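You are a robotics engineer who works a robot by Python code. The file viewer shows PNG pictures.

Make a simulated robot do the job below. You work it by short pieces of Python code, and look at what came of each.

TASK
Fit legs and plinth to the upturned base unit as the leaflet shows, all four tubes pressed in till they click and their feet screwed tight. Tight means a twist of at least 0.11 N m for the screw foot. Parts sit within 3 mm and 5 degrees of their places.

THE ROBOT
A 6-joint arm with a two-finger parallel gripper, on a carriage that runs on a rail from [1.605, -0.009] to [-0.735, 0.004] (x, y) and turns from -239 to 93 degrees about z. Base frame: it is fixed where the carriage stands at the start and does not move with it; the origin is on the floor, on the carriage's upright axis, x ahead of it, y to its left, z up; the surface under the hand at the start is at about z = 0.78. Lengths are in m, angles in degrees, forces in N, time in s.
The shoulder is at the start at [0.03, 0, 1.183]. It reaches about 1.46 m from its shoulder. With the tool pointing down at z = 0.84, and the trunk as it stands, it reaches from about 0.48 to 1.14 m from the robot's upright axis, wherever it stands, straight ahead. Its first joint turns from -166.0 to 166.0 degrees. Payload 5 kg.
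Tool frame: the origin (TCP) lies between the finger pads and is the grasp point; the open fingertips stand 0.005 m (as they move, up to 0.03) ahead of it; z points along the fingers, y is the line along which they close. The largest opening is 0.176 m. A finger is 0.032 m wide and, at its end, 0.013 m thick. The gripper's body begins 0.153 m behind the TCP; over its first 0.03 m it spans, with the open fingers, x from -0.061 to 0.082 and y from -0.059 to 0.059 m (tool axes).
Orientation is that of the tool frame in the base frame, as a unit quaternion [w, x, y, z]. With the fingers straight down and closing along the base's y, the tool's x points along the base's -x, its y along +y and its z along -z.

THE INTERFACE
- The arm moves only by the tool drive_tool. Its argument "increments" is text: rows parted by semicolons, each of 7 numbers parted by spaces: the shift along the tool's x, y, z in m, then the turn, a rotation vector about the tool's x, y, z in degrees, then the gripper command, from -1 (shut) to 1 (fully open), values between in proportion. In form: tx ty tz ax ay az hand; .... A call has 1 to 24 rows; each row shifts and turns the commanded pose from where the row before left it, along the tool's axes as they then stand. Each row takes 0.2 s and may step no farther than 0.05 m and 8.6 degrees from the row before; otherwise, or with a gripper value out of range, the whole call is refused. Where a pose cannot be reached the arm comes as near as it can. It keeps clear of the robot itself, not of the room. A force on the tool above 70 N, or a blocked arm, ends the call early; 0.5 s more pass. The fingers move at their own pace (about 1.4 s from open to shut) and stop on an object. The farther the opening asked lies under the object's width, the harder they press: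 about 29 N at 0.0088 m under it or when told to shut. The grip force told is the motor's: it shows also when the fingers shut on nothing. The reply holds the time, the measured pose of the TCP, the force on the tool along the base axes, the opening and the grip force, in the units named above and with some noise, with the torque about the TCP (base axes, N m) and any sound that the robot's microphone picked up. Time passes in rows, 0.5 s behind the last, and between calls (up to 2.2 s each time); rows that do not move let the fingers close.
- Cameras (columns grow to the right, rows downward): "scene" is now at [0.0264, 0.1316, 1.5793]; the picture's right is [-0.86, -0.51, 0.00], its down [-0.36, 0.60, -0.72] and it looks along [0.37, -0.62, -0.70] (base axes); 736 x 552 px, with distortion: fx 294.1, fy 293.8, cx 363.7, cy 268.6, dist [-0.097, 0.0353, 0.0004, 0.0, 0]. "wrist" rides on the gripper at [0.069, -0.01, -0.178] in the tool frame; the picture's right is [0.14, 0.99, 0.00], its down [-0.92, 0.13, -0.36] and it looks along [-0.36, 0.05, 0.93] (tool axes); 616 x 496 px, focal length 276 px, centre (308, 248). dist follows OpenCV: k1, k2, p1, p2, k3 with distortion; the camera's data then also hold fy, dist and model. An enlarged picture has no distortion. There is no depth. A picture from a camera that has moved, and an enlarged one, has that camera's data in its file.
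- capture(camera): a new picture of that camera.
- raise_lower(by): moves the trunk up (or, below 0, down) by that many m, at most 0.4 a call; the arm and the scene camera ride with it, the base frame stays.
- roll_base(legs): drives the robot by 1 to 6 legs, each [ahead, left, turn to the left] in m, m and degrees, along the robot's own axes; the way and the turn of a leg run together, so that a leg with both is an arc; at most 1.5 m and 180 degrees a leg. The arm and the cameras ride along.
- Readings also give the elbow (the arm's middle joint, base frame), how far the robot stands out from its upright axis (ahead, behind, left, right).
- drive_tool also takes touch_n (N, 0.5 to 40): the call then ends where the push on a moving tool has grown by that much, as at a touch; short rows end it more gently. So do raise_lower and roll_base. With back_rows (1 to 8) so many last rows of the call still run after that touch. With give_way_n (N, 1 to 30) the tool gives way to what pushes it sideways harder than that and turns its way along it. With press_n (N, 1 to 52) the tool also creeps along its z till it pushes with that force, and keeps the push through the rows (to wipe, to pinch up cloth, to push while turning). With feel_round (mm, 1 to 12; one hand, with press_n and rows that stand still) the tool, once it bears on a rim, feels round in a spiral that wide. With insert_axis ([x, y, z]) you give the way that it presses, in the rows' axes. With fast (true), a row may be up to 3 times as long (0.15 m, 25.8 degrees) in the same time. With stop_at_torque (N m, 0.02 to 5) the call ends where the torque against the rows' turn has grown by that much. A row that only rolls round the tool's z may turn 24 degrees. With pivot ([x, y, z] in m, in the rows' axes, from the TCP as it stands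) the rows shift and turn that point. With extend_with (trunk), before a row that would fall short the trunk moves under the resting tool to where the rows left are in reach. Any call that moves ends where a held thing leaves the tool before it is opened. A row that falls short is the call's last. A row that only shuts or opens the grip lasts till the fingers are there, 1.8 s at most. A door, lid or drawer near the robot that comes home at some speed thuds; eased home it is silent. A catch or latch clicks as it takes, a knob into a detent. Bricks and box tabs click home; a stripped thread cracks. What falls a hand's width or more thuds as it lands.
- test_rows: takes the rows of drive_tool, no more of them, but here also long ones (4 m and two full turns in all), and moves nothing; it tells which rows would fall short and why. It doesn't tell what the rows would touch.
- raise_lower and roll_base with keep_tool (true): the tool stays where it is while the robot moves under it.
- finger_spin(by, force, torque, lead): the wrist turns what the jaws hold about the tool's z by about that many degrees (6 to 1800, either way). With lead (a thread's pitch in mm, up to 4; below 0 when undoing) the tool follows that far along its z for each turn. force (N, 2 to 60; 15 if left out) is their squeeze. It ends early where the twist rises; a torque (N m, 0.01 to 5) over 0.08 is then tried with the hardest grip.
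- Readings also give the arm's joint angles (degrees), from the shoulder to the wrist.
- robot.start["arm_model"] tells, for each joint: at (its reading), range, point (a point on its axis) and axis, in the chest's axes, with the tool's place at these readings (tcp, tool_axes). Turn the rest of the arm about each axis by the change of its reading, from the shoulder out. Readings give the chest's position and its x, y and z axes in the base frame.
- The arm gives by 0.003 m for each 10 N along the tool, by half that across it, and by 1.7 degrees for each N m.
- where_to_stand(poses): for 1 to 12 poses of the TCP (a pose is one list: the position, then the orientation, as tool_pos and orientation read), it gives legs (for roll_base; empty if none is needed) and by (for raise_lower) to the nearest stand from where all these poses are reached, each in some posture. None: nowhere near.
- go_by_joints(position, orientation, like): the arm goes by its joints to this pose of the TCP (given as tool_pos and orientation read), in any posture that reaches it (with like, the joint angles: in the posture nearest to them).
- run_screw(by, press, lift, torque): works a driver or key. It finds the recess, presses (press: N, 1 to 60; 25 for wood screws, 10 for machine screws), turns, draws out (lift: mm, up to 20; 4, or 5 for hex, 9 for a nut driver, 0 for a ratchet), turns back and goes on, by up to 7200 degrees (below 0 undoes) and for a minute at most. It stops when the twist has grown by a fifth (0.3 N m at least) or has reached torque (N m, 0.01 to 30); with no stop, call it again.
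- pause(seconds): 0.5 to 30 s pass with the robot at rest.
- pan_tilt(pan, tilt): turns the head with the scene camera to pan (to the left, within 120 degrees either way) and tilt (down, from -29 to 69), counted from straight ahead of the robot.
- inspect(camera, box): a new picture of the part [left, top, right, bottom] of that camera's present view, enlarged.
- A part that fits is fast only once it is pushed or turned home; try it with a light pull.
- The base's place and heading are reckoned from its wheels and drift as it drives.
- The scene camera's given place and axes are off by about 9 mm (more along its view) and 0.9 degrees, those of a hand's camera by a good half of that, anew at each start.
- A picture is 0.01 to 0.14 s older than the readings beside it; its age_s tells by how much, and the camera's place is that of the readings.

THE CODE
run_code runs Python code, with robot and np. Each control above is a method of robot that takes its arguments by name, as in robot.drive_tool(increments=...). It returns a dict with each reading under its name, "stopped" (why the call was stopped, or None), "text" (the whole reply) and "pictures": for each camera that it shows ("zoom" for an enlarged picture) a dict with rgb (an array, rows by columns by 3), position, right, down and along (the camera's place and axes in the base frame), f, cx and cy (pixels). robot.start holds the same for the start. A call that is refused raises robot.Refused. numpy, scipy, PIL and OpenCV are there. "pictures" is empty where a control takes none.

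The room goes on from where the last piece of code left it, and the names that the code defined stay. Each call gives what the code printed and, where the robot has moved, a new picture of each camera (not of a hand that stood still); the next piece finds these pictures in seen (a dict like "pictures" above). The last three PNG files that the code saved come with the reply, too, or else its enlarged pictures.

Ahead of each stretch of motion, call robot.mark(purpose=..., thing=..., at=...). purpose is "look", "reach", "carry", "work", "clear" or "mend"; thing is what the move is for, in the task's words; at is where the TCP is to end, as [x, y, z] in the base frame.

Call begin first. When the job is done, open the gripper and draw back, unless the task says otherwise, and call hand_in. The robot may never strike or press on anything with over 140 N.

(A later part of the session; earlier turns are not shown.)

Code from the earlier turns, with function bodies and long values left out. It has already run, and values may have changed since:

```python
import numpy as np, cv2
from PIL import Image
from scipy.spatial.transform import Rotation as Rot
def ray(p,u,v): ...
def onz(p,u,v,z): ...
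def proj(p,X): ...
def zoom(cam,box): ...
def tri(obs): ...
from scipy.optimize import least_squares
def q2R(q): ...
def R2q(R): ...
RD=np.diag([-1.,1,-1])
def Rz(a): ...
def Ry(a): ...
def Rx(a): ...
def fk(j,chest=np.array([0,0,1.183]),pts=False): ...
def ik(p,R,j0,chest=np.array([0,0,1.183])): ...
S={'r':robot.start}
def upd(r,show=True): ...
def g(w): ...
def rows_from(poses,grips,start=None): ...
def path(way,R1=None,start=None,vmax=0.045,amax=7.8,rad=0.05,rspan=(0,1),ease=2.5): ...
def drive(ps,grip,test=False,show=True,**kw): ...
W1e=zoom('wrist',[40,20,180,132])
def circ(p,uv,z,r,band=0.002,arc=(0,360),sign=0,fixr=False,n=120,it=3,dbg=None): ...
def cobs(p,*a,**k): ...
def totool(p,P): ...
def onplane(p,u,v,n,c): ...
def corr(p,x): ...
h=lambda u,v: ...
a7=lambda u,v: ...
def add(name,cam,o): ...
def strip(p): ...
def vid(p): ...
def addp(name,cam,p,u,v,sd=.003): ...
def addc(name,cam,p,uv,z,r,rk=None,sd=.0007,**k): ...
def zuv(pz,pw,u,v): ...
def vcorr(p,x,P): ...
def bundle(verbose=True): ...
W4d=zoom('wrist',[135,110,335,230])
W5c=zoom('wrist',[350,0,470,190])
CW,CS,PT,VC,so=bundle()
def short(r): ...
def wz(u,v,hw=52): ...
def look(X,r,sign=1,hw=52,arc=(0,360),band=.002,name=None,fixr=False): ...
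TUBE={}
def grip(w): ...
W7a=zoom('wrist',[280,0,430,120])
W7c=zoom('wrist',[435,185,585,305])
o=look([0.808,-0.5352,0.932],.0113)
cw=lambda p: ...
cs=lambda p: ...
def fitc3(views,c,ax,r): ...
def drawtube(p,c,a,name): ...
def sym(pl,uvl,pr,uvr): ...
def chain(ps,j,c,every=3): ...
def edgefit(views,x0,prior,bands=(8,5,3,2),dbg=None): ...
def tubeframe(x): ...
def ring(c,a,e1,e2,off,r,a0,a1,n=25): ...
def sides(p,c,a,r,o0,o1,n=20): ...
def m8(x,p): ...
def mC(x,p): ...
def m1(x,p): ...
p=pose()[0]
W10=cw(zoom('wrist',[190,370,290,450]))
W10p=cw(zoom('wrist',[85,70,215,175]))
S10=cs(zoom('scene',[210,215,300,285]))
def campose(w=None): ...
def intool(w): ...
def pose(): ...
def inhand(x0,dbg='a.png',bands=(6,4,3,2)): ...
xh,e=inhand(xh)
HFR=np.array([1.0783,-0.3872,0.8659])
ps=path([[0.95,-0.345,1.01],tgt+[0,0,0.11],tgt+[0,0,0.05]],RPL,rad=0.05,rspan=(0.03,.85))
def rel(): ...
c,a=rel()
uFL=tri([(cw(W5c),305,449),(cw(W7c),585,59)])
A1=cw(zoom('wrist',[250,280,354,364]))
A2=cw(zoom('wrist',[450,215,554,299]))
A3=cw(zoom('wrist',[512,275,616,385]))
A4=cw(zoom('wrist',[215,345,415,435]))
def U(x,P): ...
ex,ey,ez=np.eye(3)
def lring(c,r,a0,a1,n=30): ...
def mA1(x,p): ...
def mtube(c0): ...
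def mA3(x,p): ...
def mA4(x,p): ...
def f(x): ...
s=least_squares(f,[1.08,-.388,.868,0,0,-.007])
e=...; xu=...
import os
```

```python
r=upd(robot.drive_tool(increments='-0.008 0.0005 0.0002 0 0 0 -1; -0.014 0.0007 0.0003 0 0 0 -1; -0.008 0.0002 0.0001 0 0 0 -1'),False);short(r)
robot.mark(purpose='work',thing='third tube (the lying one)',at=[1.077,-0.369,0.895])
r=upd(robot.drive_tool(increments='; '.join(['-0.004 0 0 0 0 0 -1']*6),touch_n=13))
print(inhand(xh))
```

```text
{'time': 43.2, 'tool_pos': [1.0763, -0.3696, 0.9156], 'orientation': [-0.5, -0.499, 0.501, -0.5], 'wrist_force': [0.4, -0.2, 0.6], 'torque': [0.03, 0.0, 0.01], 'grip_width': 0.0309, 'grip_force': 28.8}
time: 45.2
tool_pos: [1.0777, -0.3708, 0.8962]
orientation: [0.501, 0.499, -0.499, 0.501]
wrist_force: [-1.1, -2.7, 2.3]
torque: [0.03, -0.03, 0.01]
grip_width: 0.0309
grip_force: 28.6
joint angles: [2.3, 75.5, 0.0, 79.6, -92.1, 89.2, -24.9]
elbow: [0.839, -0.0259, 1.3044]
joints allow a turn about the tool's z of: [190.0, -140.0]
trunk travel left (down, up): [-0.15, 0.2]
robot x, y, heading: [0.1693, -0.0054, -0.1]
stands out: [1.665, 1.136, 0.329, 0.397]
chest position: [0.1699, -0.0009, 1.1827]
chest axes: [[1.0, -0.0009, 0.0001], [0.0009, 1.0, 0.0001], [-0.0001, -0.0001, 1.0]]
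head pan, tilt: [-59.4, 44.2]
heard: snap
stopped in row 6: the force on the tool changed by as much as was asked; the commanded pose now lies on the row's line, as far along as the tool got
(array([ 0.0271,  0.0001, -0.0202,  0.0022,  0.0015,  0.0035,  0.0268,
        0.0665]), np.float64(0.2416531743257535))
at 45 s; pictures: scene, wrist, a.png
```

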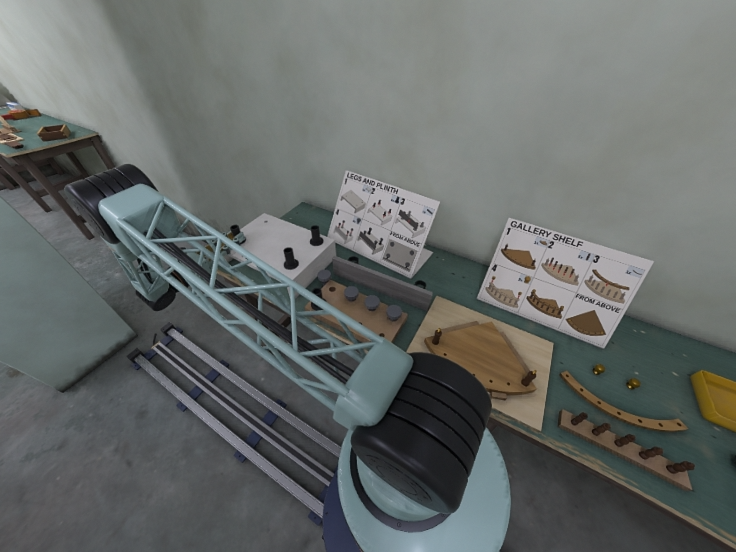

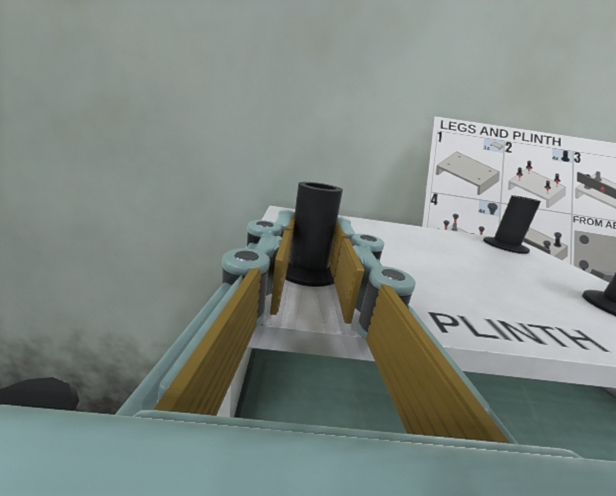

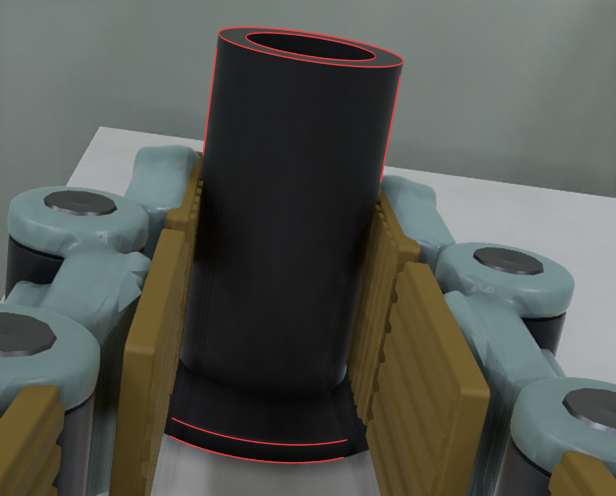

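```python
r=upd(robot.drive_tool(increments='0.0016 0 0 0 0 0 -1'),False);short(r)
assert r['wrist_force'][2]<-2.5
robot.mark(purpose='clear',thing='third tube',at=[1.07,-0.33,0.99])
r=grip(0.052)
robot.mark(purpose='reach',thing='fourth tube',at=[0.6485,-0.3245,0.846])
p=pose()[0]
ps=path([[p[0],p[1]+0.04,1.0],[0.6485,-0.3245,1.0],[0.6485,-0.3245,0.925]],RD,rad=0.06,rspan=(.14,.87),amax=8.3)
drive(ps,g(.052),test=True)
r=drive(ps,g(.052));S['R']=RD
o=look(PT['t1'],.0113,band=.003);print(o,campose()[0])
```

```text
{'time': 45.5, 'tool_pos': [1.0777, -0.3708, 0.8962], 'orientation': [0.501, 0.499, -0.5, 0.501], 'wrist_force': [0.8, -5.4, -1.7], 'torque': [-0.03, 0.01, -0.01], 'grip_width': 0.0309, 'grip_force': 28.6}
Traceback (most recent call last):
  File "code41", line 3, in <module>
    assert r['wrist_force'][2]<-2.5
           ^^^^^^^^^^^^^^^^^^^^^^^^
AssertionError
at 46 s; pictures: scene, wrist
```

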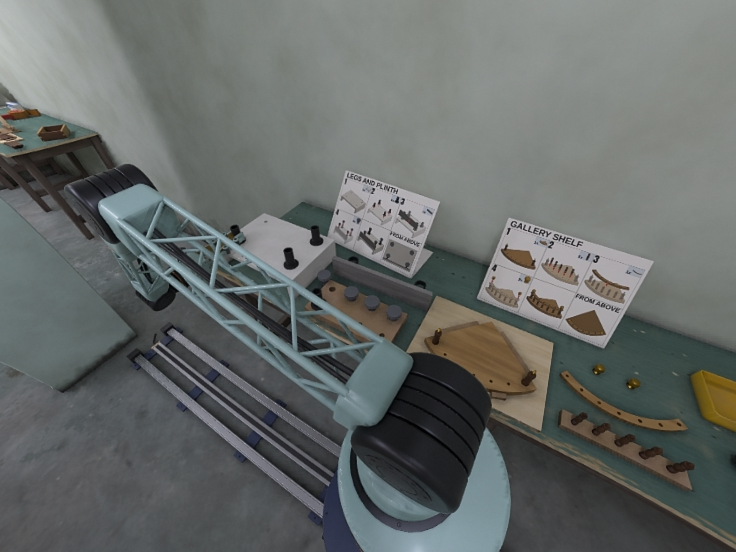

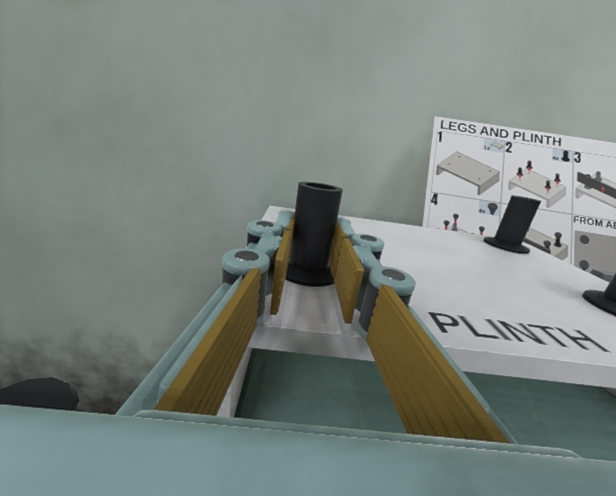

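```python
r=upd(robot.drive_tool(increments='0.0013 0 0.0012 0 0 0 -1'),False);short(r)
assert r['tool_pos'][2]<0.8969
robot.mark(purpose='clear',thing='third tube',at=[1.07,-0.33,0.99])
r=grip(0.052)
robot.mark(purpose='reach',thing='fourth tube',at=[0.6485,-0.3245,0.846])
p=pose()[0]
ps=path([[p[0],p[1]+0.04,1.0],[0.6485,-0.3245,1.0],[0.6485,-0.3245,0.925]],RD,rad=0.06,rspan=(.14,.87),amax=8.3)
drive(ps,g(.052),test=True)
r=drive(ps,g(.052));S['R']=RD
o=look(PT['t1'],.0113,band=.003);print(o,campose()[0])
```

```text
{'time': 46.0, 'tool_pos': [1.0775, -0.3704, 0.8962], 'orientation': [0.5, 0.5, -0.5, 0.5], 'wrist_force': [0.8, -0.8, -8.4], 'torque': [0.0, -0.05, 0.04], 'grip_width': 0.0309, 'grip_force': 28.2}
20 every row is in reach
time: 51.9
tool_pos: [0.6475, -0.3267, 0.9258]
orientation: [0.002, -0.001, 1.0, -0.001]
wrist_force: [0.0, 0.4, 0.2]
torque: [-0.05, -0.03, 0.0]
grip_width: 0.0516
grip_force: 0.1
joint angles: [35.9, 33.0, 0.0, 132.6, 0.2, 14.2, -36.1]
elbow: [0.518, -0.2294, 1.7034]
joints allow a turn about the tool's z of: [210.0, -130.0]
trunk travel left (down, up): [-0.15, 0.2]
robot x, y, heading: [0.1693, -0.0054, 0.0]
stands out: [1.666, 1.136, 0.329, 0.391]
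chest position: [0.1701, -0.0007, 1.1828]
chest axes: [[1.0, -0.0009, -0.0001], [0.0009, 1.0, -0.0002], [0.0001, 0.0002, 1.0]]
head pan, tilt: [-59.4, 44.2]
(array([ 0.6495, -0.3251,  0.8726]), np.float64(0.0114), np.float64(0.028)) [ 0.6493 -0.3271  0.9256]
at 52 s; pictures: scene, wrist, 166_zoom.png
```

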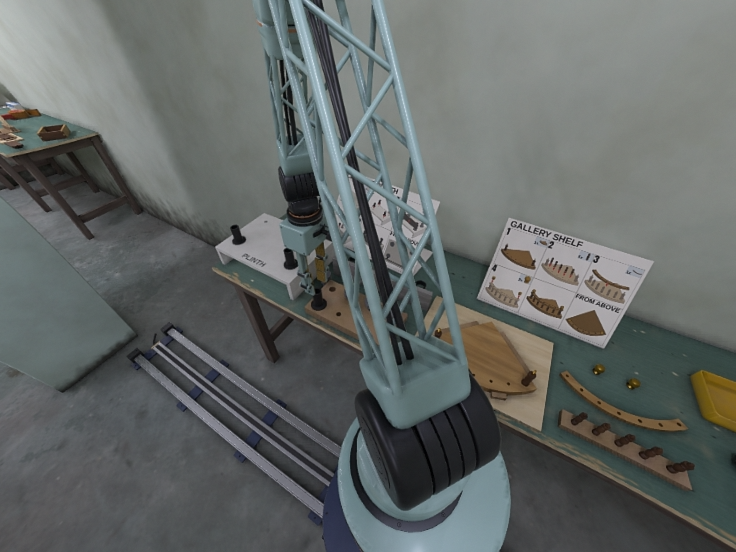

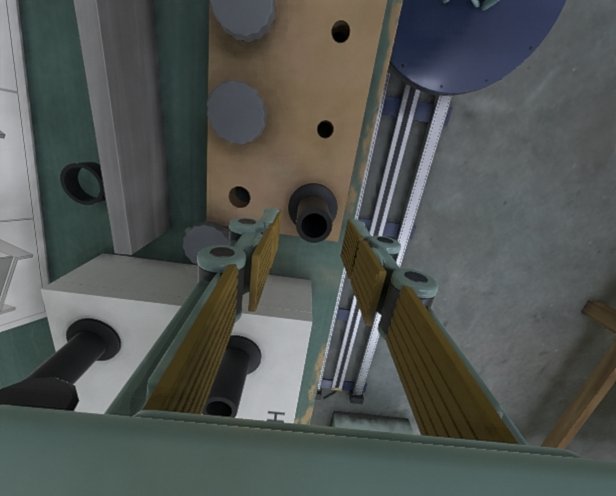

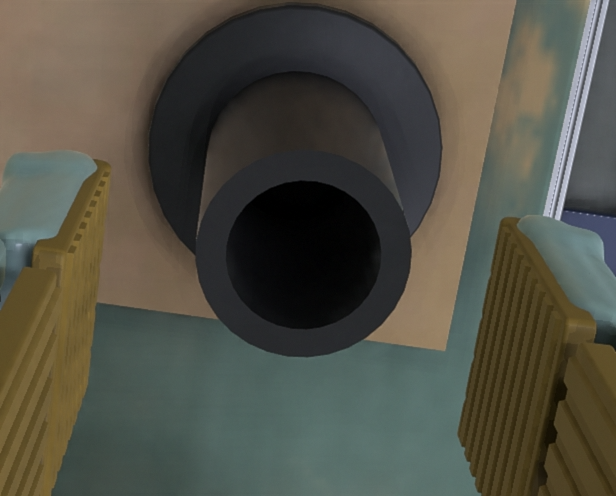

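```python
W11=cw(zoom('wrist',[45,130,175,265]))
r=drive(path([[0.6495,-0.3251,0.8462]],RD,vmax=0.028),g(.05),show=False);short(r)
o=look(PT['t1'],.0113);d=o[0]-campose()[0];print(o,d)
r=upd(robot.drive_tool(increments='%.4f %.4f 0 0 0 0 -1; 0 0 0 0 0 0 -1; 0 0 0 0 0 0 -1'%(-d[0] if abs(d[0])>.0012 else 0,d[1] if abs(d[1])>.0008 else 0)),False);short(r)
assert 0.030<r['grip_width']<0.034 and r['grip_force']>20
o=look(PT['t1'],.0113);off=o[0]-campose()[0];print(o,off)
robot.mark(purpose='carry',thing='fourth tube',at=[1.0775,-0.5385,0.908])
p=pose()[0]
r=drive(path([[p[0],p[1],1.012],[0.86,-0.47,1.012],[0.955,-0.5385,0.98]],RD,rad=0.06,vmax=0.042,rspan=(.2,.8)),-1)
```

```text
{'time': 53.3, 'tool_pos': [0.6492, -0.3224, 0.8475], 'orientation': [0.001, -0.001, 1.0, -0.001], 'wrist_force': [-0.2, -0.1, -0.7], 'torque': [0.0, -0.04, 0.01], 'grip_width': 0.0496, 'grip_force': 0.2}
(array([ 0.6479, -0.3246,  0.8726]), np.float64(0.01141), np.float64(0.022)) [-0.0003 -0.0012  0.026 ]
{'time': 54.1, 'tool_pos': [0.6482, -0.324, 0.8469], 'orientation': [0.002, -0.001, 1.0, -0.001], 'wrist_force': [0.4, -0.4, 0.6], 'mean force': [0.07, 0.02, 0.11], 'torque': [-0.01, -0.01, 0.03], 'grip_width': 0.0322, 'grip_force': 28.7}
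(array([ 0.6499, -0.3231,  0.8726]), np.float64(0.01148), np.float64(0.024)) [-0.0004  0.0001  0.0254]
time: 57.6
tool_pos: [0.9531, -0.5414, 0.9817]
orientation: [0.002, -0.001, 1.0, -0.001]
wrist_force: [-0.3, 0.2, 0.0]
torque: [0.0, -0.04, 0.0]
grip_width: 0.0322
grip_force: 29.0
joint angles: [35.5, 49.9, 0.0, 77.8, 0.0, 52.0, -35.6]
elbow: [0.6265, -0.3071, 1.5673]
joints allow a turn about the tool's z of: [200.0, -130.0]
trunk travel left (down, up): [-0.15, 0.2]
robot x, y, heading: [0.1693, -0.0054, -0.1]
stands out: [1.666, 1.136, 0.33, 0.606]
chest position: [0.1698, -0.0006, 1.1828]
chest axes: [[1.0, -0.0009, 0.0002], [0.0009, 1.0, -0.0002], [-0.0002, 0.0002, 1.0]]
head pan, tilt: [-59.4, 44.2]
at 58 s; pictures: scene, wrist, 169_zoom.png, 174_zoom.png, 178_zoom.png
```

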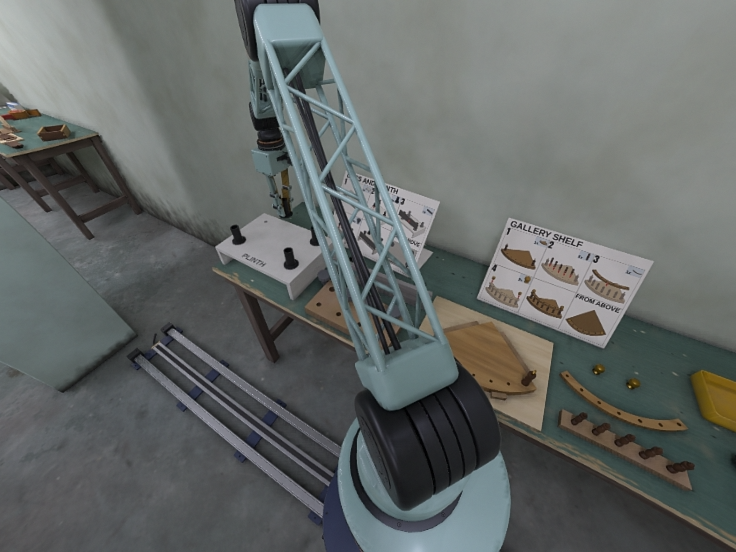

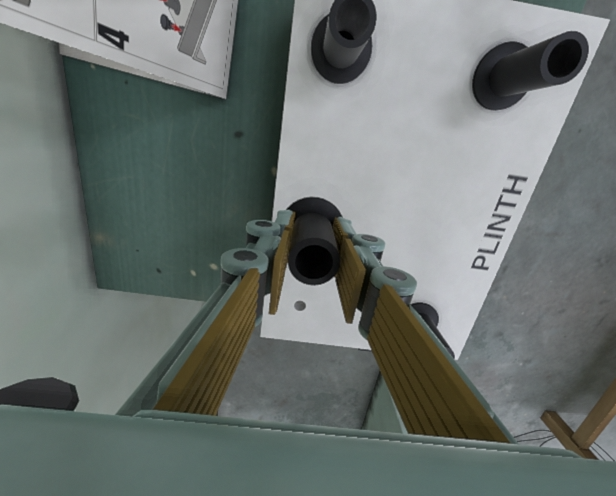

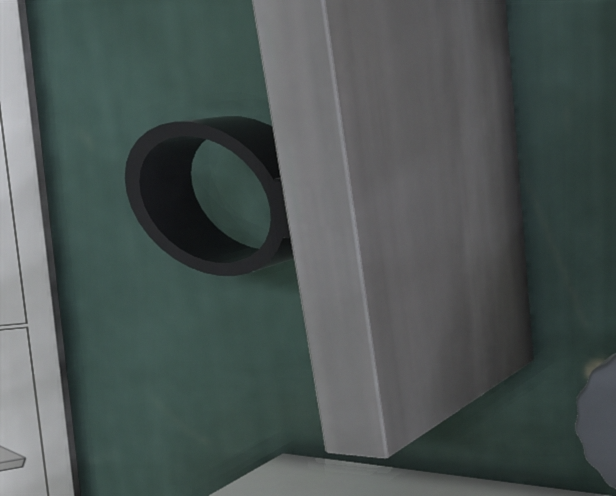

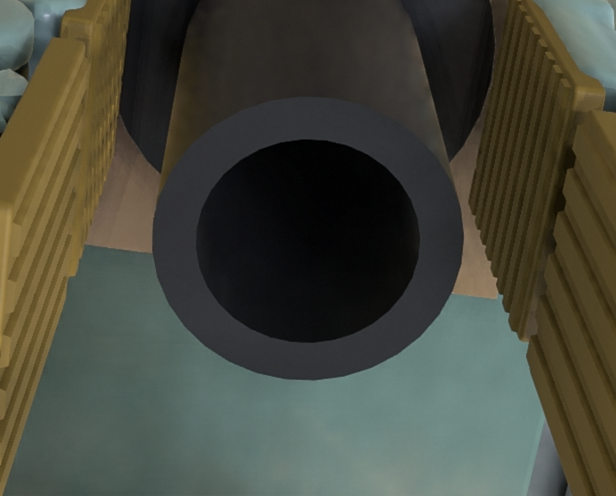

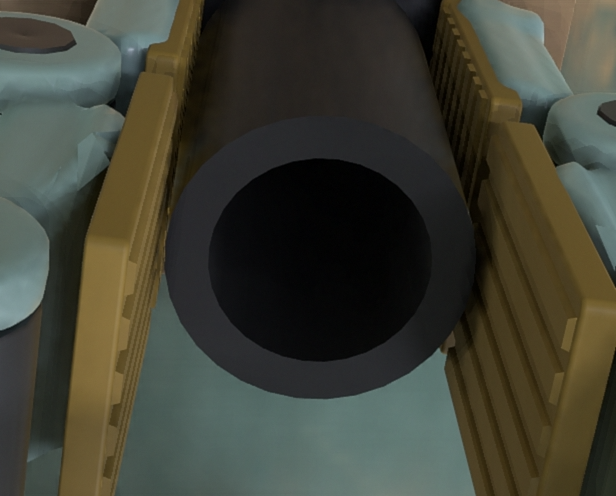

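```python
pc,Rc=campose();print(pc,S['r']['tool_pos'])
for z in(.866,.868): print('BR',look([1.0775,-.5385,z],.0075,band=.003,name='a'))
print('BL flange',look([.8085,-.5365,.870],.0268,band=.003,arc=(-100,100),name='b'))
print('FL top',look([.809,-.3855,.932],.0113,band=.003),'FL flange',look([.809,-.3855,.870],.0268,band=.003,arc=(-160,30),name='c'))
o=look(pc+[0,0,.0254],.0113);print('held',o,o[0]-pc)
```

```text
[ 0.9535 -0.5402  0.9815] [0.9531, -0.5414, 0.9817]
BR (array([ 1.0784, -0.5361,  0.866 ]), np.float64(0.00762), np.float64(0.067))
BR (array([ 1.077 , -0.5362,  0.868 ]), np.float64(0.00756), np.float64(0.071))
BL flange (array([ 0.808 , -0.5356,  0.87  ]), np.float64(0.02678), np.float64(0.104))
FL top (array([ 0.8076, -0.3848,  0.932 ]), np.float64(0.01143), np.float64(0.034)) FL flange (array([ 0.8087, -0.3874,  0.87  ]), np.float64(0.02665), np.float64(0.039))
held (array([ 0.953 , -0.5401,  1.0069]), np.float64(0.01148), np.float64(0.024)) [-0.0005  0.0002  0.0254]
at 58 s; pictures: a.png, b.png, c.png
```

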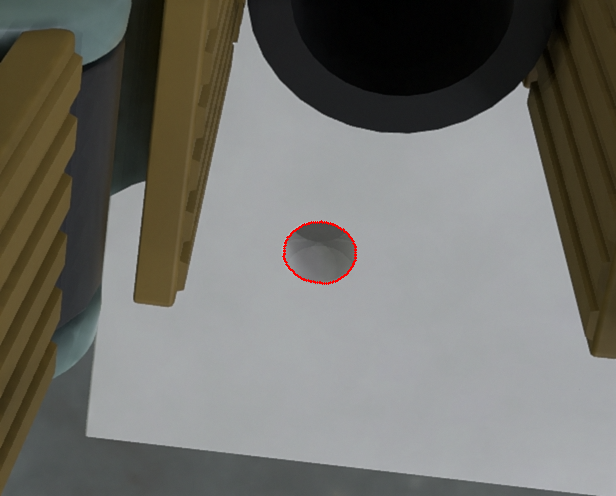

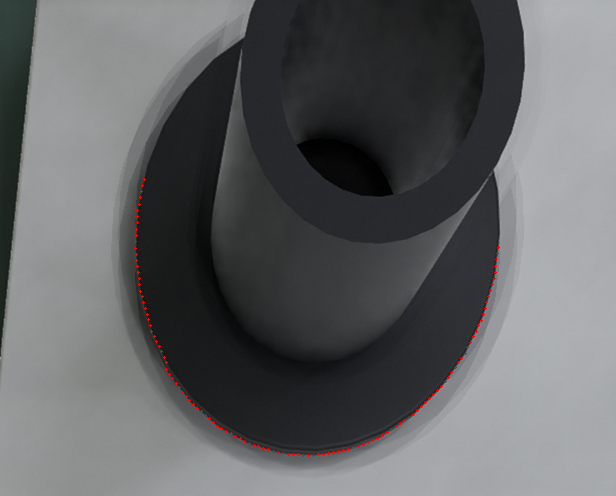

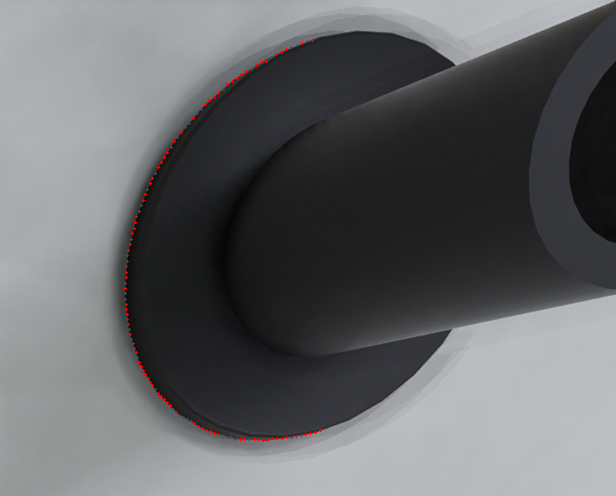

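```python
r=drive(path([[1.078,-0.5364,0.968],[1.078,-0.5364,0.928]],RD,rad=0.04,vmax=0.035),-1,show=False);short(r);print(campose()[0])
robot.mark(purpose='work',thing='fourth tube',at=[1.078,-0.5364,0.908])
r=upd(robot.drive_tool(increments='; '.join(['0 0 0.0045 0 0 0 -1']*6),touch_n=13))
```

```text
{'time': 59.4, 'tool_pos': [1.0775, -0.5368, 0.9275], 'orientation': [0.002, -0.001, 1.0, -0.001], 'wrist_force': [0.0, 0.1, -0.8], 'torque': [-0.02, -0.02, 0.03], 'grip_width': 0.0322, 'grip_force': 29.2}
[ 1.0772 -0.5375  0.9266]
time: 61.2
tool_pos: [1.0779, -0.5364, 0.907]
orientation: [0.002, -0.001, 1.0, -0.001]
wrist_force: [1.0, 0.7, -0.1]
torque: [0.04, -0.01, -0.03]
grip_width: 0.0322
grip_force: 28.6
joint angles: [31.3, 62.8, 0.0, 57.6, 0.1, 59.3, -31.4]
elbow: [0.7092, -0.31, 1.4389]
joints allow a turn about the tool's z of: [200.0, -140.0]
trunk travel left (down, up): [-0.15, 0.2]
robot x, y, heading: [0.1693, -0.0054, -0.1]
stands out: [1.665, 1.136, 0.329, 0.599]
chest position: [0.17, -0.0008, 1.1828]
chest axes: [[1.0, -0.0009, 0.0], [0.0009, 1.0, -0.0001], [0.0, 0.0001, 1.0]]
head pan, tilt: [-59.4, 44.2]
heard: snap
stopped in row 6: the force on the tool changed by as much as was asked; the commanded pose now lies on the row's line, as far along as the tool got
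at 61 s; pictures: scene, wrist
```

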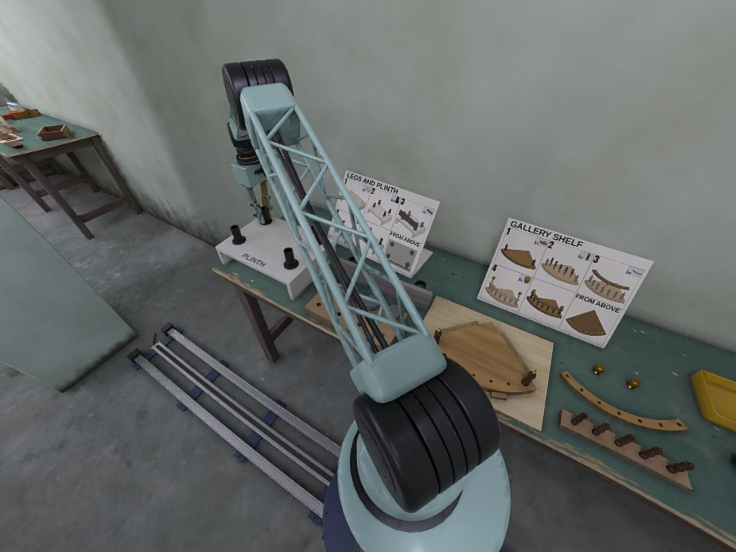

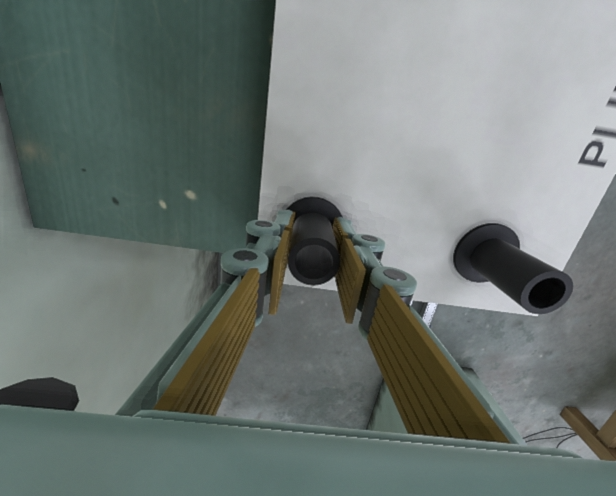

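```python
r=upd(robot.drive_tool(increments='0 0 -0.0025 0 0 0 -1'),False);short(r)
pc=campose()[0];o=look(pc+[0,0,.0254],.0113);print(pc,o);o2=look([1.079,-.387,pc[2]+.0254],.0113,band=.003);print(o2)
c4,c7,c1=cw(W4d),cw(W7a),cw(W1e)
print('top corners near unit: back',tri([(c4,192,365),(c7,359,421),(W11,326,452)]),'front',tri([(c4,237,369),(c7,437,433),(W11,387,458)]))
print('bottom',onz(c4,294,326,.777),onz(c7,295,459,.777),onz(W11,533,360,.777))
for z in(.826,.829,.832):
    print(z,'B out',circ(c7,(157,108),z,.0225,band=.003,arc=(130,330),sign=1),'\n   in',circ(c4,(95,180),z,.0175,band=.003,arc=(200,340),sign=-1),circ(W11,(205,198),z,.0175,band=.003,arc=(200,340),sign=-1))
    print('   A',circ(c1,(198,240),z,.0175,band=.003,arc=(180,360),sign=-1),circ(c1,(198,240),z,.0225,band=.003,arc=(180,360),sign=1))
Image.fromarray(np.vstack([np.hstack([W4d['rgb'],W7a['rgb']]),np.hstack([W11['rgb'],W10p['rgb']])])).point(lambda v:255*(v/255)**.6).save('a.png')
```

```text
{'time': 61.6, 'tool_pos': [1.0779, -0.5364, 0.907], 'orientation': [0.002, -0.001, 1.0, 0.0], 'wrist_force': [3.0, 0.6, -4.4], 'torque': [0.01, -0.05, 0.01], 'grip_width': 0.0322, 'grip_force': 28.6}
[ 1.0786 -0.5357  0.9062] (array([ 1.0783, -0.5356,  0.9316]), np.float64(0.01137), np.float64(0.069))
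(array([ 1.0785, -0.3853,  0.9316]), np.float64(0.01142), np.float64(0.03))
top corners near unit: back (array([ 0.7054, -0.5066,  0.8631]), [np.float64(0.7), np.float64(0.2), np.float64(0.6)]) front (array([ 0.705 , -0.4913,  0.8627]), [np.float64(0.9), np.float64(0.3), np.float64(0.7)])
bottom [ 0.7059 -0.493   0.777 ] [ 0.7053 -0.5065  0.777 ] [ 0.7066 -0.4935  0.777 ]
0.826 B out (array([ 0.6514, -0.5527,  0.826 ]), np.float64(0.02107), np.float64(0.059)) 
   in (array([ 0.6524, -0.5543,  0.826 ]), np.float64(0.01968), np.float64(0.141)) (array([ 0.6544, -0.5567,  0.826 ]), np.float64(0.01967), np.float64(0.096))
   A (array([ 0.3822, -0.5656,  0.826 ]), np.float64(0.01826), np.float64(0.521)) (array([ 0.3826, -0.5652,  0.826 ]), np.float64(0.02057), np.float64(0.031))
0.829 B out (array([ 0.6523, -0.5527,  0.829 ]), np.float64(0.02084), np.float64(0.059)) 
   in (array([ 0.6512, -0.5533,  0.829 ]), np.float64(0.01854), np.float64(0.187)) (array([ 0.6535, -0.5545,  0.829 ]), np.float64(0.01938), np.float64(0.107))
   A (array([ 0.3828, -0.5629,  0.829 ]), np.float64(0.01974), np.float64(0.185)) (array([ 0.3829, -0.5631,  0.829 ]), np.float64(0.02037), np.float64(0.031))
0.832 B out (array([ 0.6533, -0.5526,  0.832 ]), np.float64(0.02065), np.float64(0.06)) 
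   in (array([ 0.6509, -0.5519,  0.832 ]), np.float64(0.01837), np.float64(0.207)) (array([ 0.6528, -0.5521,  0.832 ]), np.float64(0.0192), np.float64(0.078))
   A (array([ 0.3831, -0.5609,  0.832 ]), np.float64(0.0195), np.float64(0.102)) (array([ 0.3832, -0.5609,  0.832 ]), np.float64(0.02018), np.float64(0.031))
at 62 s; pictures: scene, wrist, a.png
```

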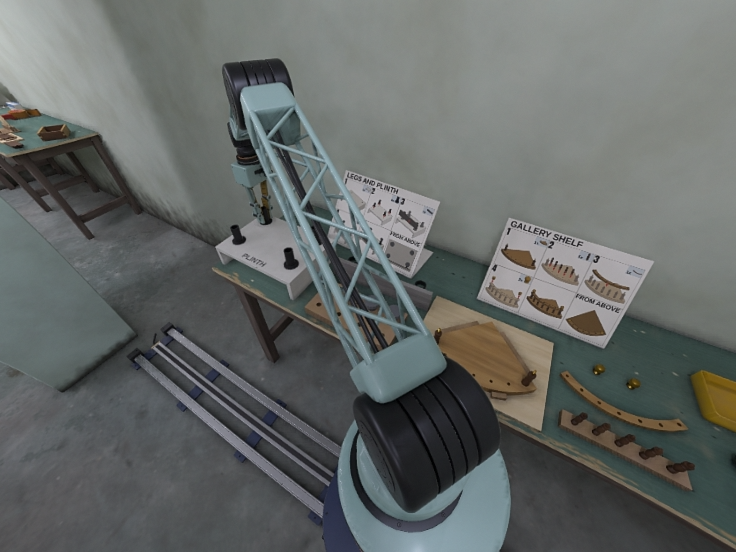

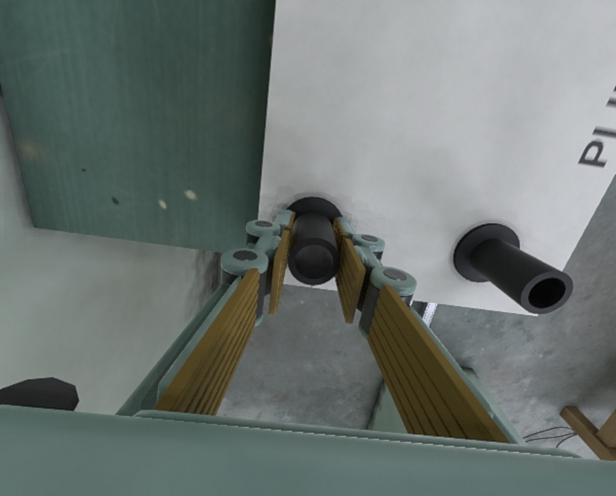

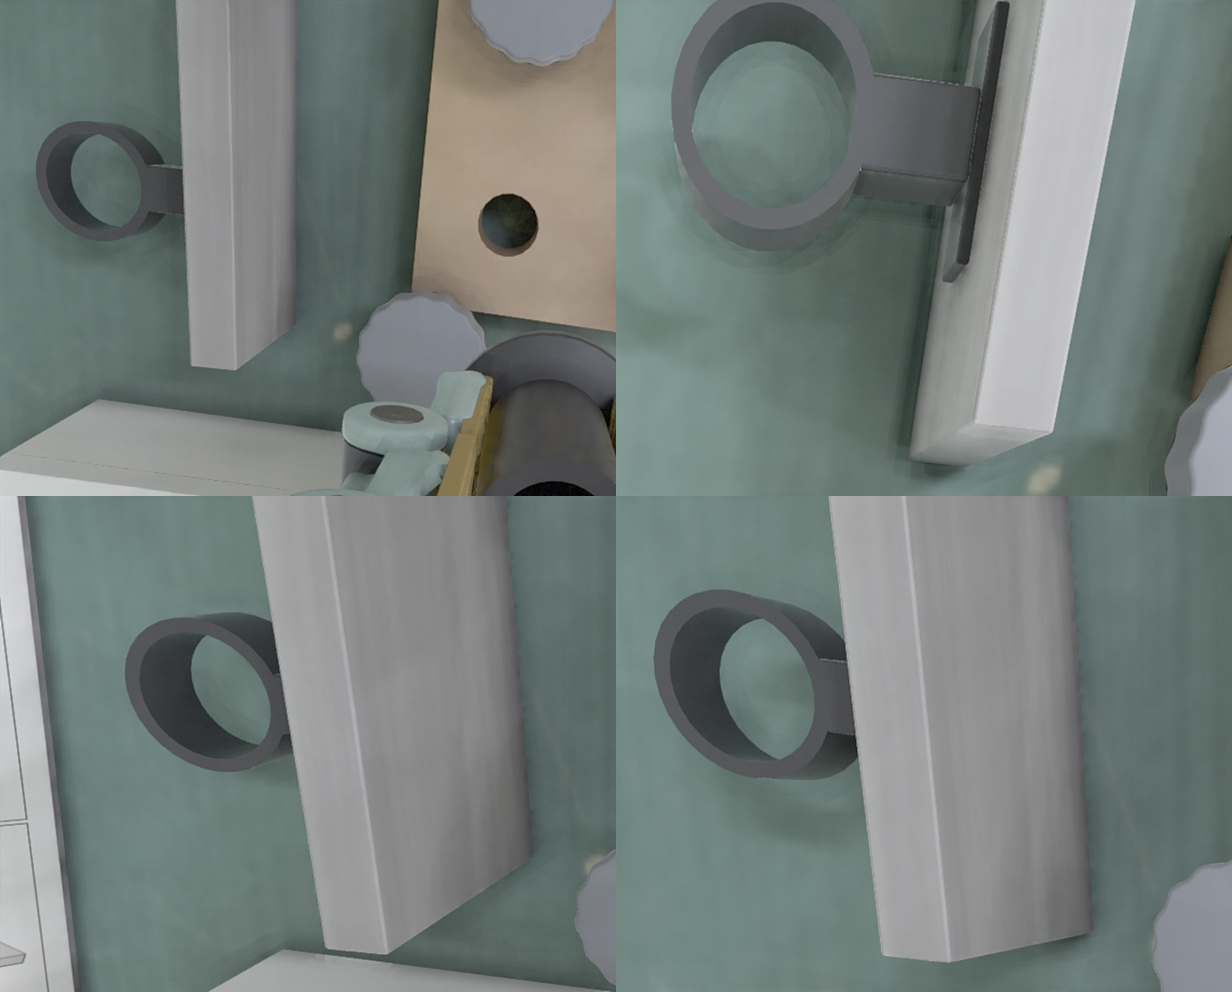

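```python
TUBE['BR']=np.array([1.0780,-0.5362,.932]);TUBE['FR']=np.array([1.0785,-0.3861,.932])
robot.mark(purpose='clear',thing='fourth tube',at=[1.078,-0.536,1.0])
r=grip(0.05)
robot.mark(purpose='reach',thing='plinth',at=[0.5165,-0.5056,0.859])
p=pose()[0];RQ=Rz(2.0)@RD
r=drive(path([[p[0],p[1],1.0],[0.5165,-0.5056,1.0],[0.5165,-0.5056,0.93]],RQ,rad=0.045,vmax=0.047,rspan=(.2,.8)),g(.05));S['R']=RQ
```

```text
time: 66.7
tool_pos: [0.516, -0.5034, 0.9306]
orientation: [0.0, -0.018, 1.0, 0.0]
wrist_force: [-0.4, 0.6, -0.2]
torque: [-0.02, -0.02, -0.02]
grip_width: 0.0499
grip_force: 0.1
joint angles: [57.9, 34.1, 0.0, 127.4, 0.0, 18.4, -60.0]
elbow: [0.4119, -0.3427, 1.6982]
joints allow a turn about the tool's z of: [230.0, -110.0]
trunk travel left (down, up): [-0.15, 0.2]
robot x, y, heading: [0.1718, -0.0014, -0.2]
stands out: [1.665, 1.136, 0.329, 0.572]
chest position: [0.17, -0.0007, 1.1828]
chest axes: [[1.0, -0.0009, 0.0001], [0.0009, 1.0, -0.0001], [-0.0001, 0.0001, 1.0]]
head pan, tilt: [-59.4, 44.2]
at 67 s; pictures: scene, wrist
```

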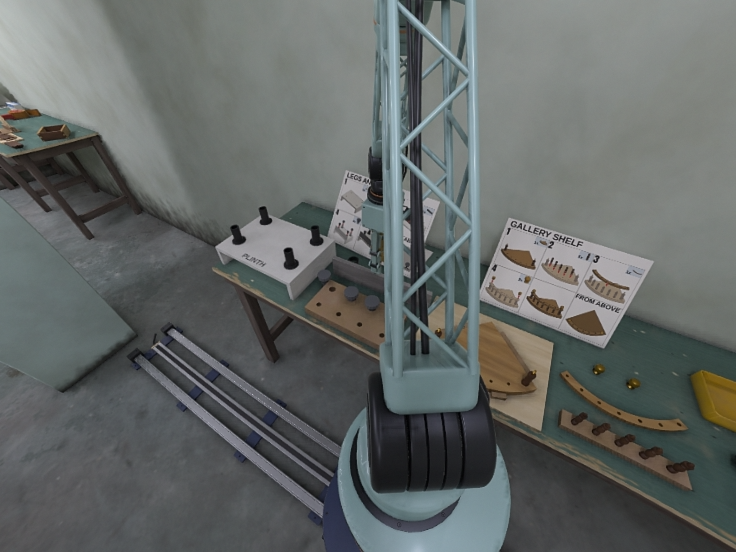

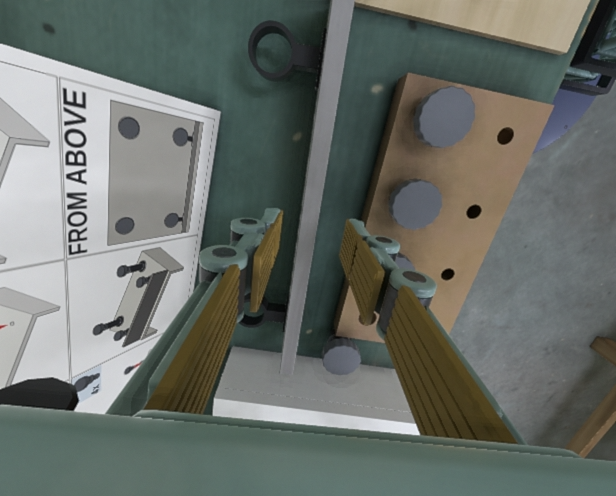

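```python
B1=cw(zoom('wrist',[240,0,365,100]));B2=cw(zoom('wrist',[225,295,375,405]));B3=cw(zoom('wrist',[235,100,385,300]));B4=cw(zoom('wrist',[375,75,510,245]));B5=cw(zoom('wrist',[85,90,225,260]))
Pb=campose();print(Pb[0])
def gam(a,k=.55): return (255*(a/255.)**k).astype(np.uint8)
Image.fromarray(gam(np.vstack([np.hstack([B1['rgb'],B2['rgb']]),np.hstack([B4['rgb'],B5['rgb']])]))).save('a.png')
```

```text
[ 0.516  -0.5037  0.9299]
at 67 s; pictures: a.png
```

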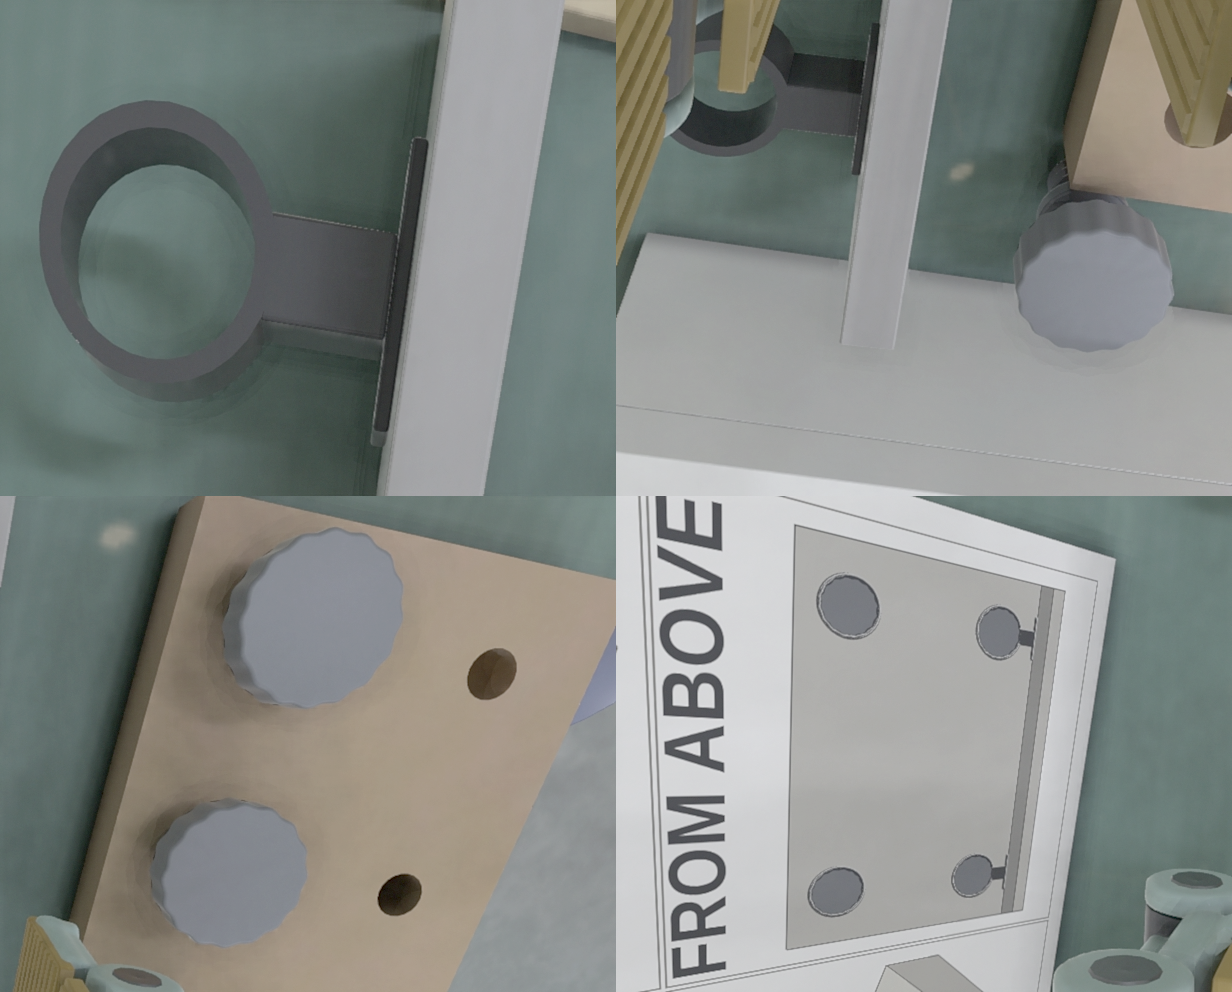

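```python
def V(x,P): return (Rot.from_rotvec(x[3:6]).as_matrix()@np.atleast_2d(P).T).T+x[:3]
def line(a,b,n=30): return np.linspace(a,b,n)
# x: pose(6), ring dy, ring dz, ring height, r_in, r_out, half thickness, half length
def mB1(x,p):
    c=np.array([-.135,-x[6],-x[7]])
    return [V(x,lring(c,x[9],0,360,60)),V(x,lring(c,x[10],125,410,50)),V(x,lring(c-[0,0,x[8]],x[9],110,290,30)),V(x,line([-.165,-x[11],0],[-.11,-x[11],0])),V(x,line([-.165,x[11],0],[-.11,x[11],0]))]
def mB2(x,p):
    c=np.array([.135,-x[6],-x[7]])
    return [V(x,lring(c,x[9],-40,60,20)),V(x,lring(c,x[10],-40,55,20)),V(x,line([.135,-x[11],0],[.185,-x[11],0])),V(x,line([.09,x[11],0],[.185,x[11],0])),V(x,line([x[12],-.005,0],[x[12],.005,0],8))]
def mB3(x,p): return [V(x,line([-.09,-x[11],0],[.07,-x[11],0])),V(x,line([-.09,x[11],0],[.07,x[11],0]))]
def mW11(x,p):
    c=np.array([.135,-x[6],-x[7]]);return [V(x,lring(c,x[9],0,360,60)),V(x,lring(c,x[10],150,400,50))]
print(onz(B1,158,242,.831),onz(B2,109,108,.831),onz(B2,252,347,.863),onz(B1,500,5,.863),onz(B1,434,490,.863))
x0=np.array([.5162,-.5056,.863,0,0,.035,.0525,.032,.022,.017,.0206,.0075,.19])
def f(y):
    x=x0.copy();x[[0,1,5,6,7]]=y
    return np.r_[proj(B1,V(x,[-.135,-x[6],-x[7]]))[0]-(158,242),proj(B2,V(x,[.135,-x[6],-x[7]]))[0]-(109,108),proj(B2,V(x,[.19,0,0]))[0]-(252,347),(onz(B1,504,5,.863)[1]-V(x,[-.175,0,0])[0][1])*5000,(y[4]-.032)*2000]
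s=least_squares(f,x0[[0,1,5,6,7]]);x0[[0,1,5,6,7]]=s.x;print(s.x,s.fun)
PRI=np.array([.003,.003,.002,.003,.003,.02,.002,.002,.002,.001,.001,.0005,.001])
xp,e=edgefit([(B1,mB1),(B2,mB2),(B3,mB3)],x0,PRI,bands=(7,5,3,3),dbg=['a.png','b.png','c.png']);print(xp,np.degrees(xp[3:6]),e)
```

```text
[ 0.3839 -0.5616  0.831 ] [ 0.6536 -0.5511  0.831 ] [ 0.7034 -0.4992  0.863 ] [ 0.3544 -0.5123  0.863 ] [ 0.4163 -0.509   0.863 ]
[ 0.5165 -0.5055  0.0369  0.051   0.0322] [ 1.1114 -2.2948 -1.0582 -1.4951  0.8677  8.0329  1.2024  0.4618]
[ 0.5169 -0.506   0.86   -0.001   0.      0.0327  0.0517  0.0326  0.0177
  0.0167  0.0204  0.0084  0.1899] [-0.0591  0.0019  1.8715] 0.2616833666554045
at 67 s; pictures: a.png, b.png, c.png
```

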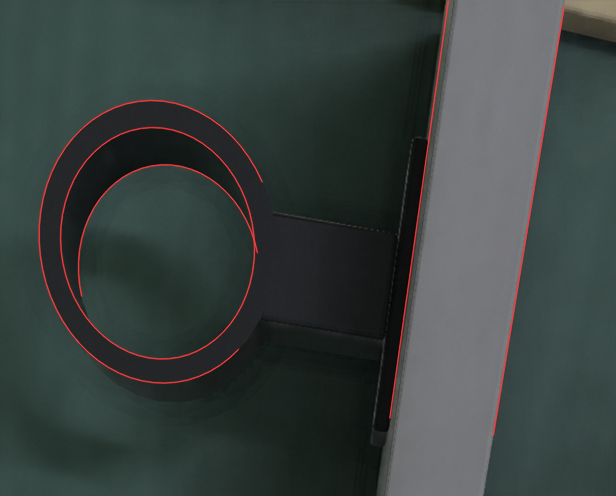

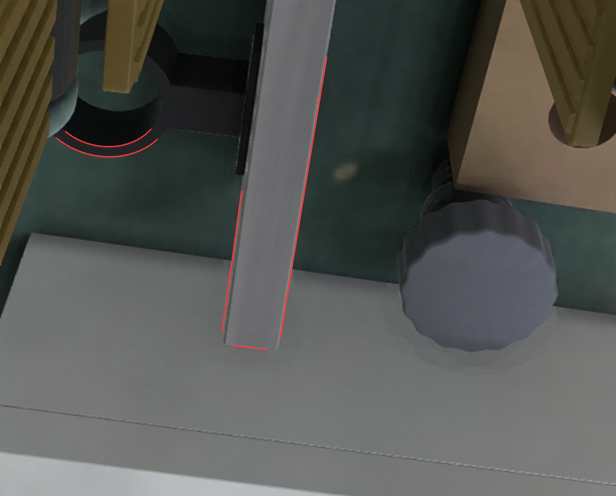

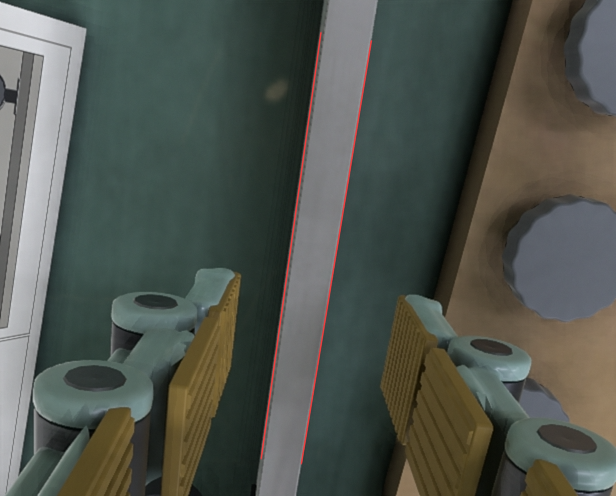

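```python
RQ=Rz(1.9)@RD
r=drive(path([[0.5169,-0.5051,0.859]],RQ,vmax=0.028),g(.034),show=False);S['R']=RQ;short(r);print(campose()[0])
def mIn(x,p):
    c=np.array([-.135,-x[6],-x[7]])
    return [V(x,lring(c,x[9],-80,80,40)),V(x,lring(c,x[10],-100,50,40)),V(x,line([-.12,x[11],0],[-.09,x[11],0]))]
C1=cw(zoom('wrist',[215,0,385,137]));C2=cw(zoom('wrist',[225,130,385,420]))
Image.fromarray(gam(np.hstack([C1['rgb'],C2['rgb']]))).save('a.png')
```

```text
{'time': 68.0, 'tool_pos': [0.5159, -0.5063, 0.8597], 'orientation': [0.0, -0.018, 1.0, 0.0], 'wrist_force': [0.6, -0.6, 0.1], 'torque': [0.03, 0.02, 0.0], 'grip_width': 0.0339, 'grip_force': 0.0}
[ 0.5187 -0.5049  0.8601]
at 68 s; pictures: scene, wrist, a.png
```

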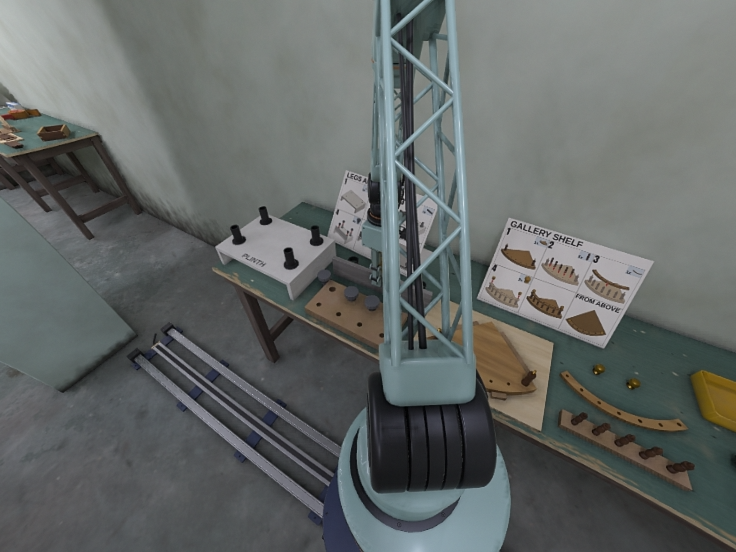

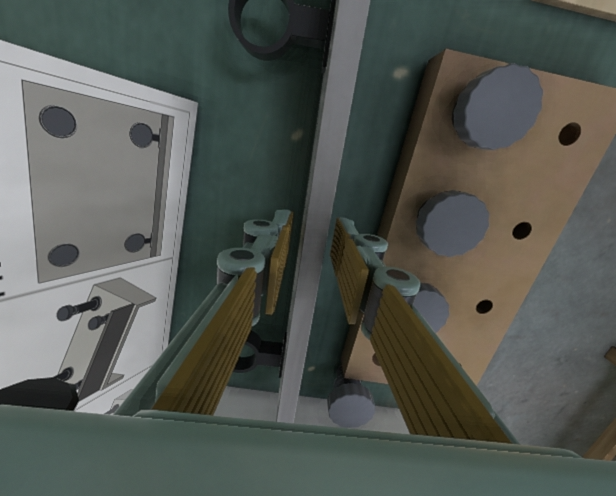

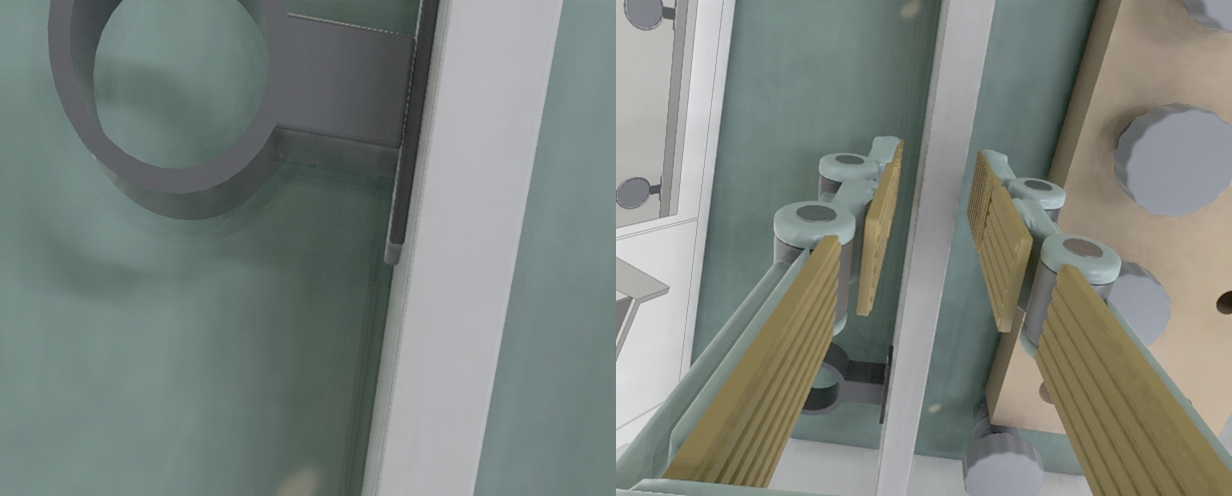

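```python
def rdview(w):
    T=intool(w)
    for k in('position','right','down','along'): T[k]=RD@T[k]
    return T
def mI1(x,p):
    c=np.array([-.135,-x[6],-x[7]])
    return [V(x,lring(c,x[9],-120,120,50)),V(x,lring(c,x[10],-115,50,40)),V(x,lring(c-[0,0,x[8]],x[10],-35,45,20)),V(x,line([-.135,x[11],0],[-.06,x[11],0]))]
def mI2(x,p):
    c=np.array([.135,-x[6],-x[7]])
    return [V(x,line([.07,x[11],0],[.175,x[11],0]))]
def mI3(x,p): return [V(x,line([-.06,x[11],0],[-.022,x[11],0]))]
def plinth_in(x0,bands=(10,6,4,3)):
    v=[rdview(zoom('wrist',b)) for b in([215,0,385,137],[215,315,345,420],[260,110,385,210])]
    x,e=edgefit(list(zip(v,(mI1,mI2,mI3))),x0,np.array([.003,.003,.002,.005,.005,.02,.0002,.0005,.0005,.0001,.0001,.0001,.0001]),bands=bands,dbg=['a.png','b.png','c.png'])
    Image.fromarray(gam(np.hstack([np.array(Image.open(n)) for n in('a.png','b.png','c.png')]))).save('e.png')
    for n in 'abc': os.remove(n+'.png')
    return x,e
x0=np.r_[0,0,.002,0,0,0,.0526,.0326,.0177,.0167,.0204,.0075,.19]
xi,e=plinth_in(x0);print(xi,np.degrees(xi[3:6]),e)
```

```text
[-0.0003  0.0008  0.0014  0.0004 -0.0003 -0.0018  0.0526  0.0326  0.0177
  0.0167  0.0204  0.0075  0.19  ] [ 0.0206 -0.0178 -0.1052] 0.15520451147425943
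at 68 s; pictures: e.png
```

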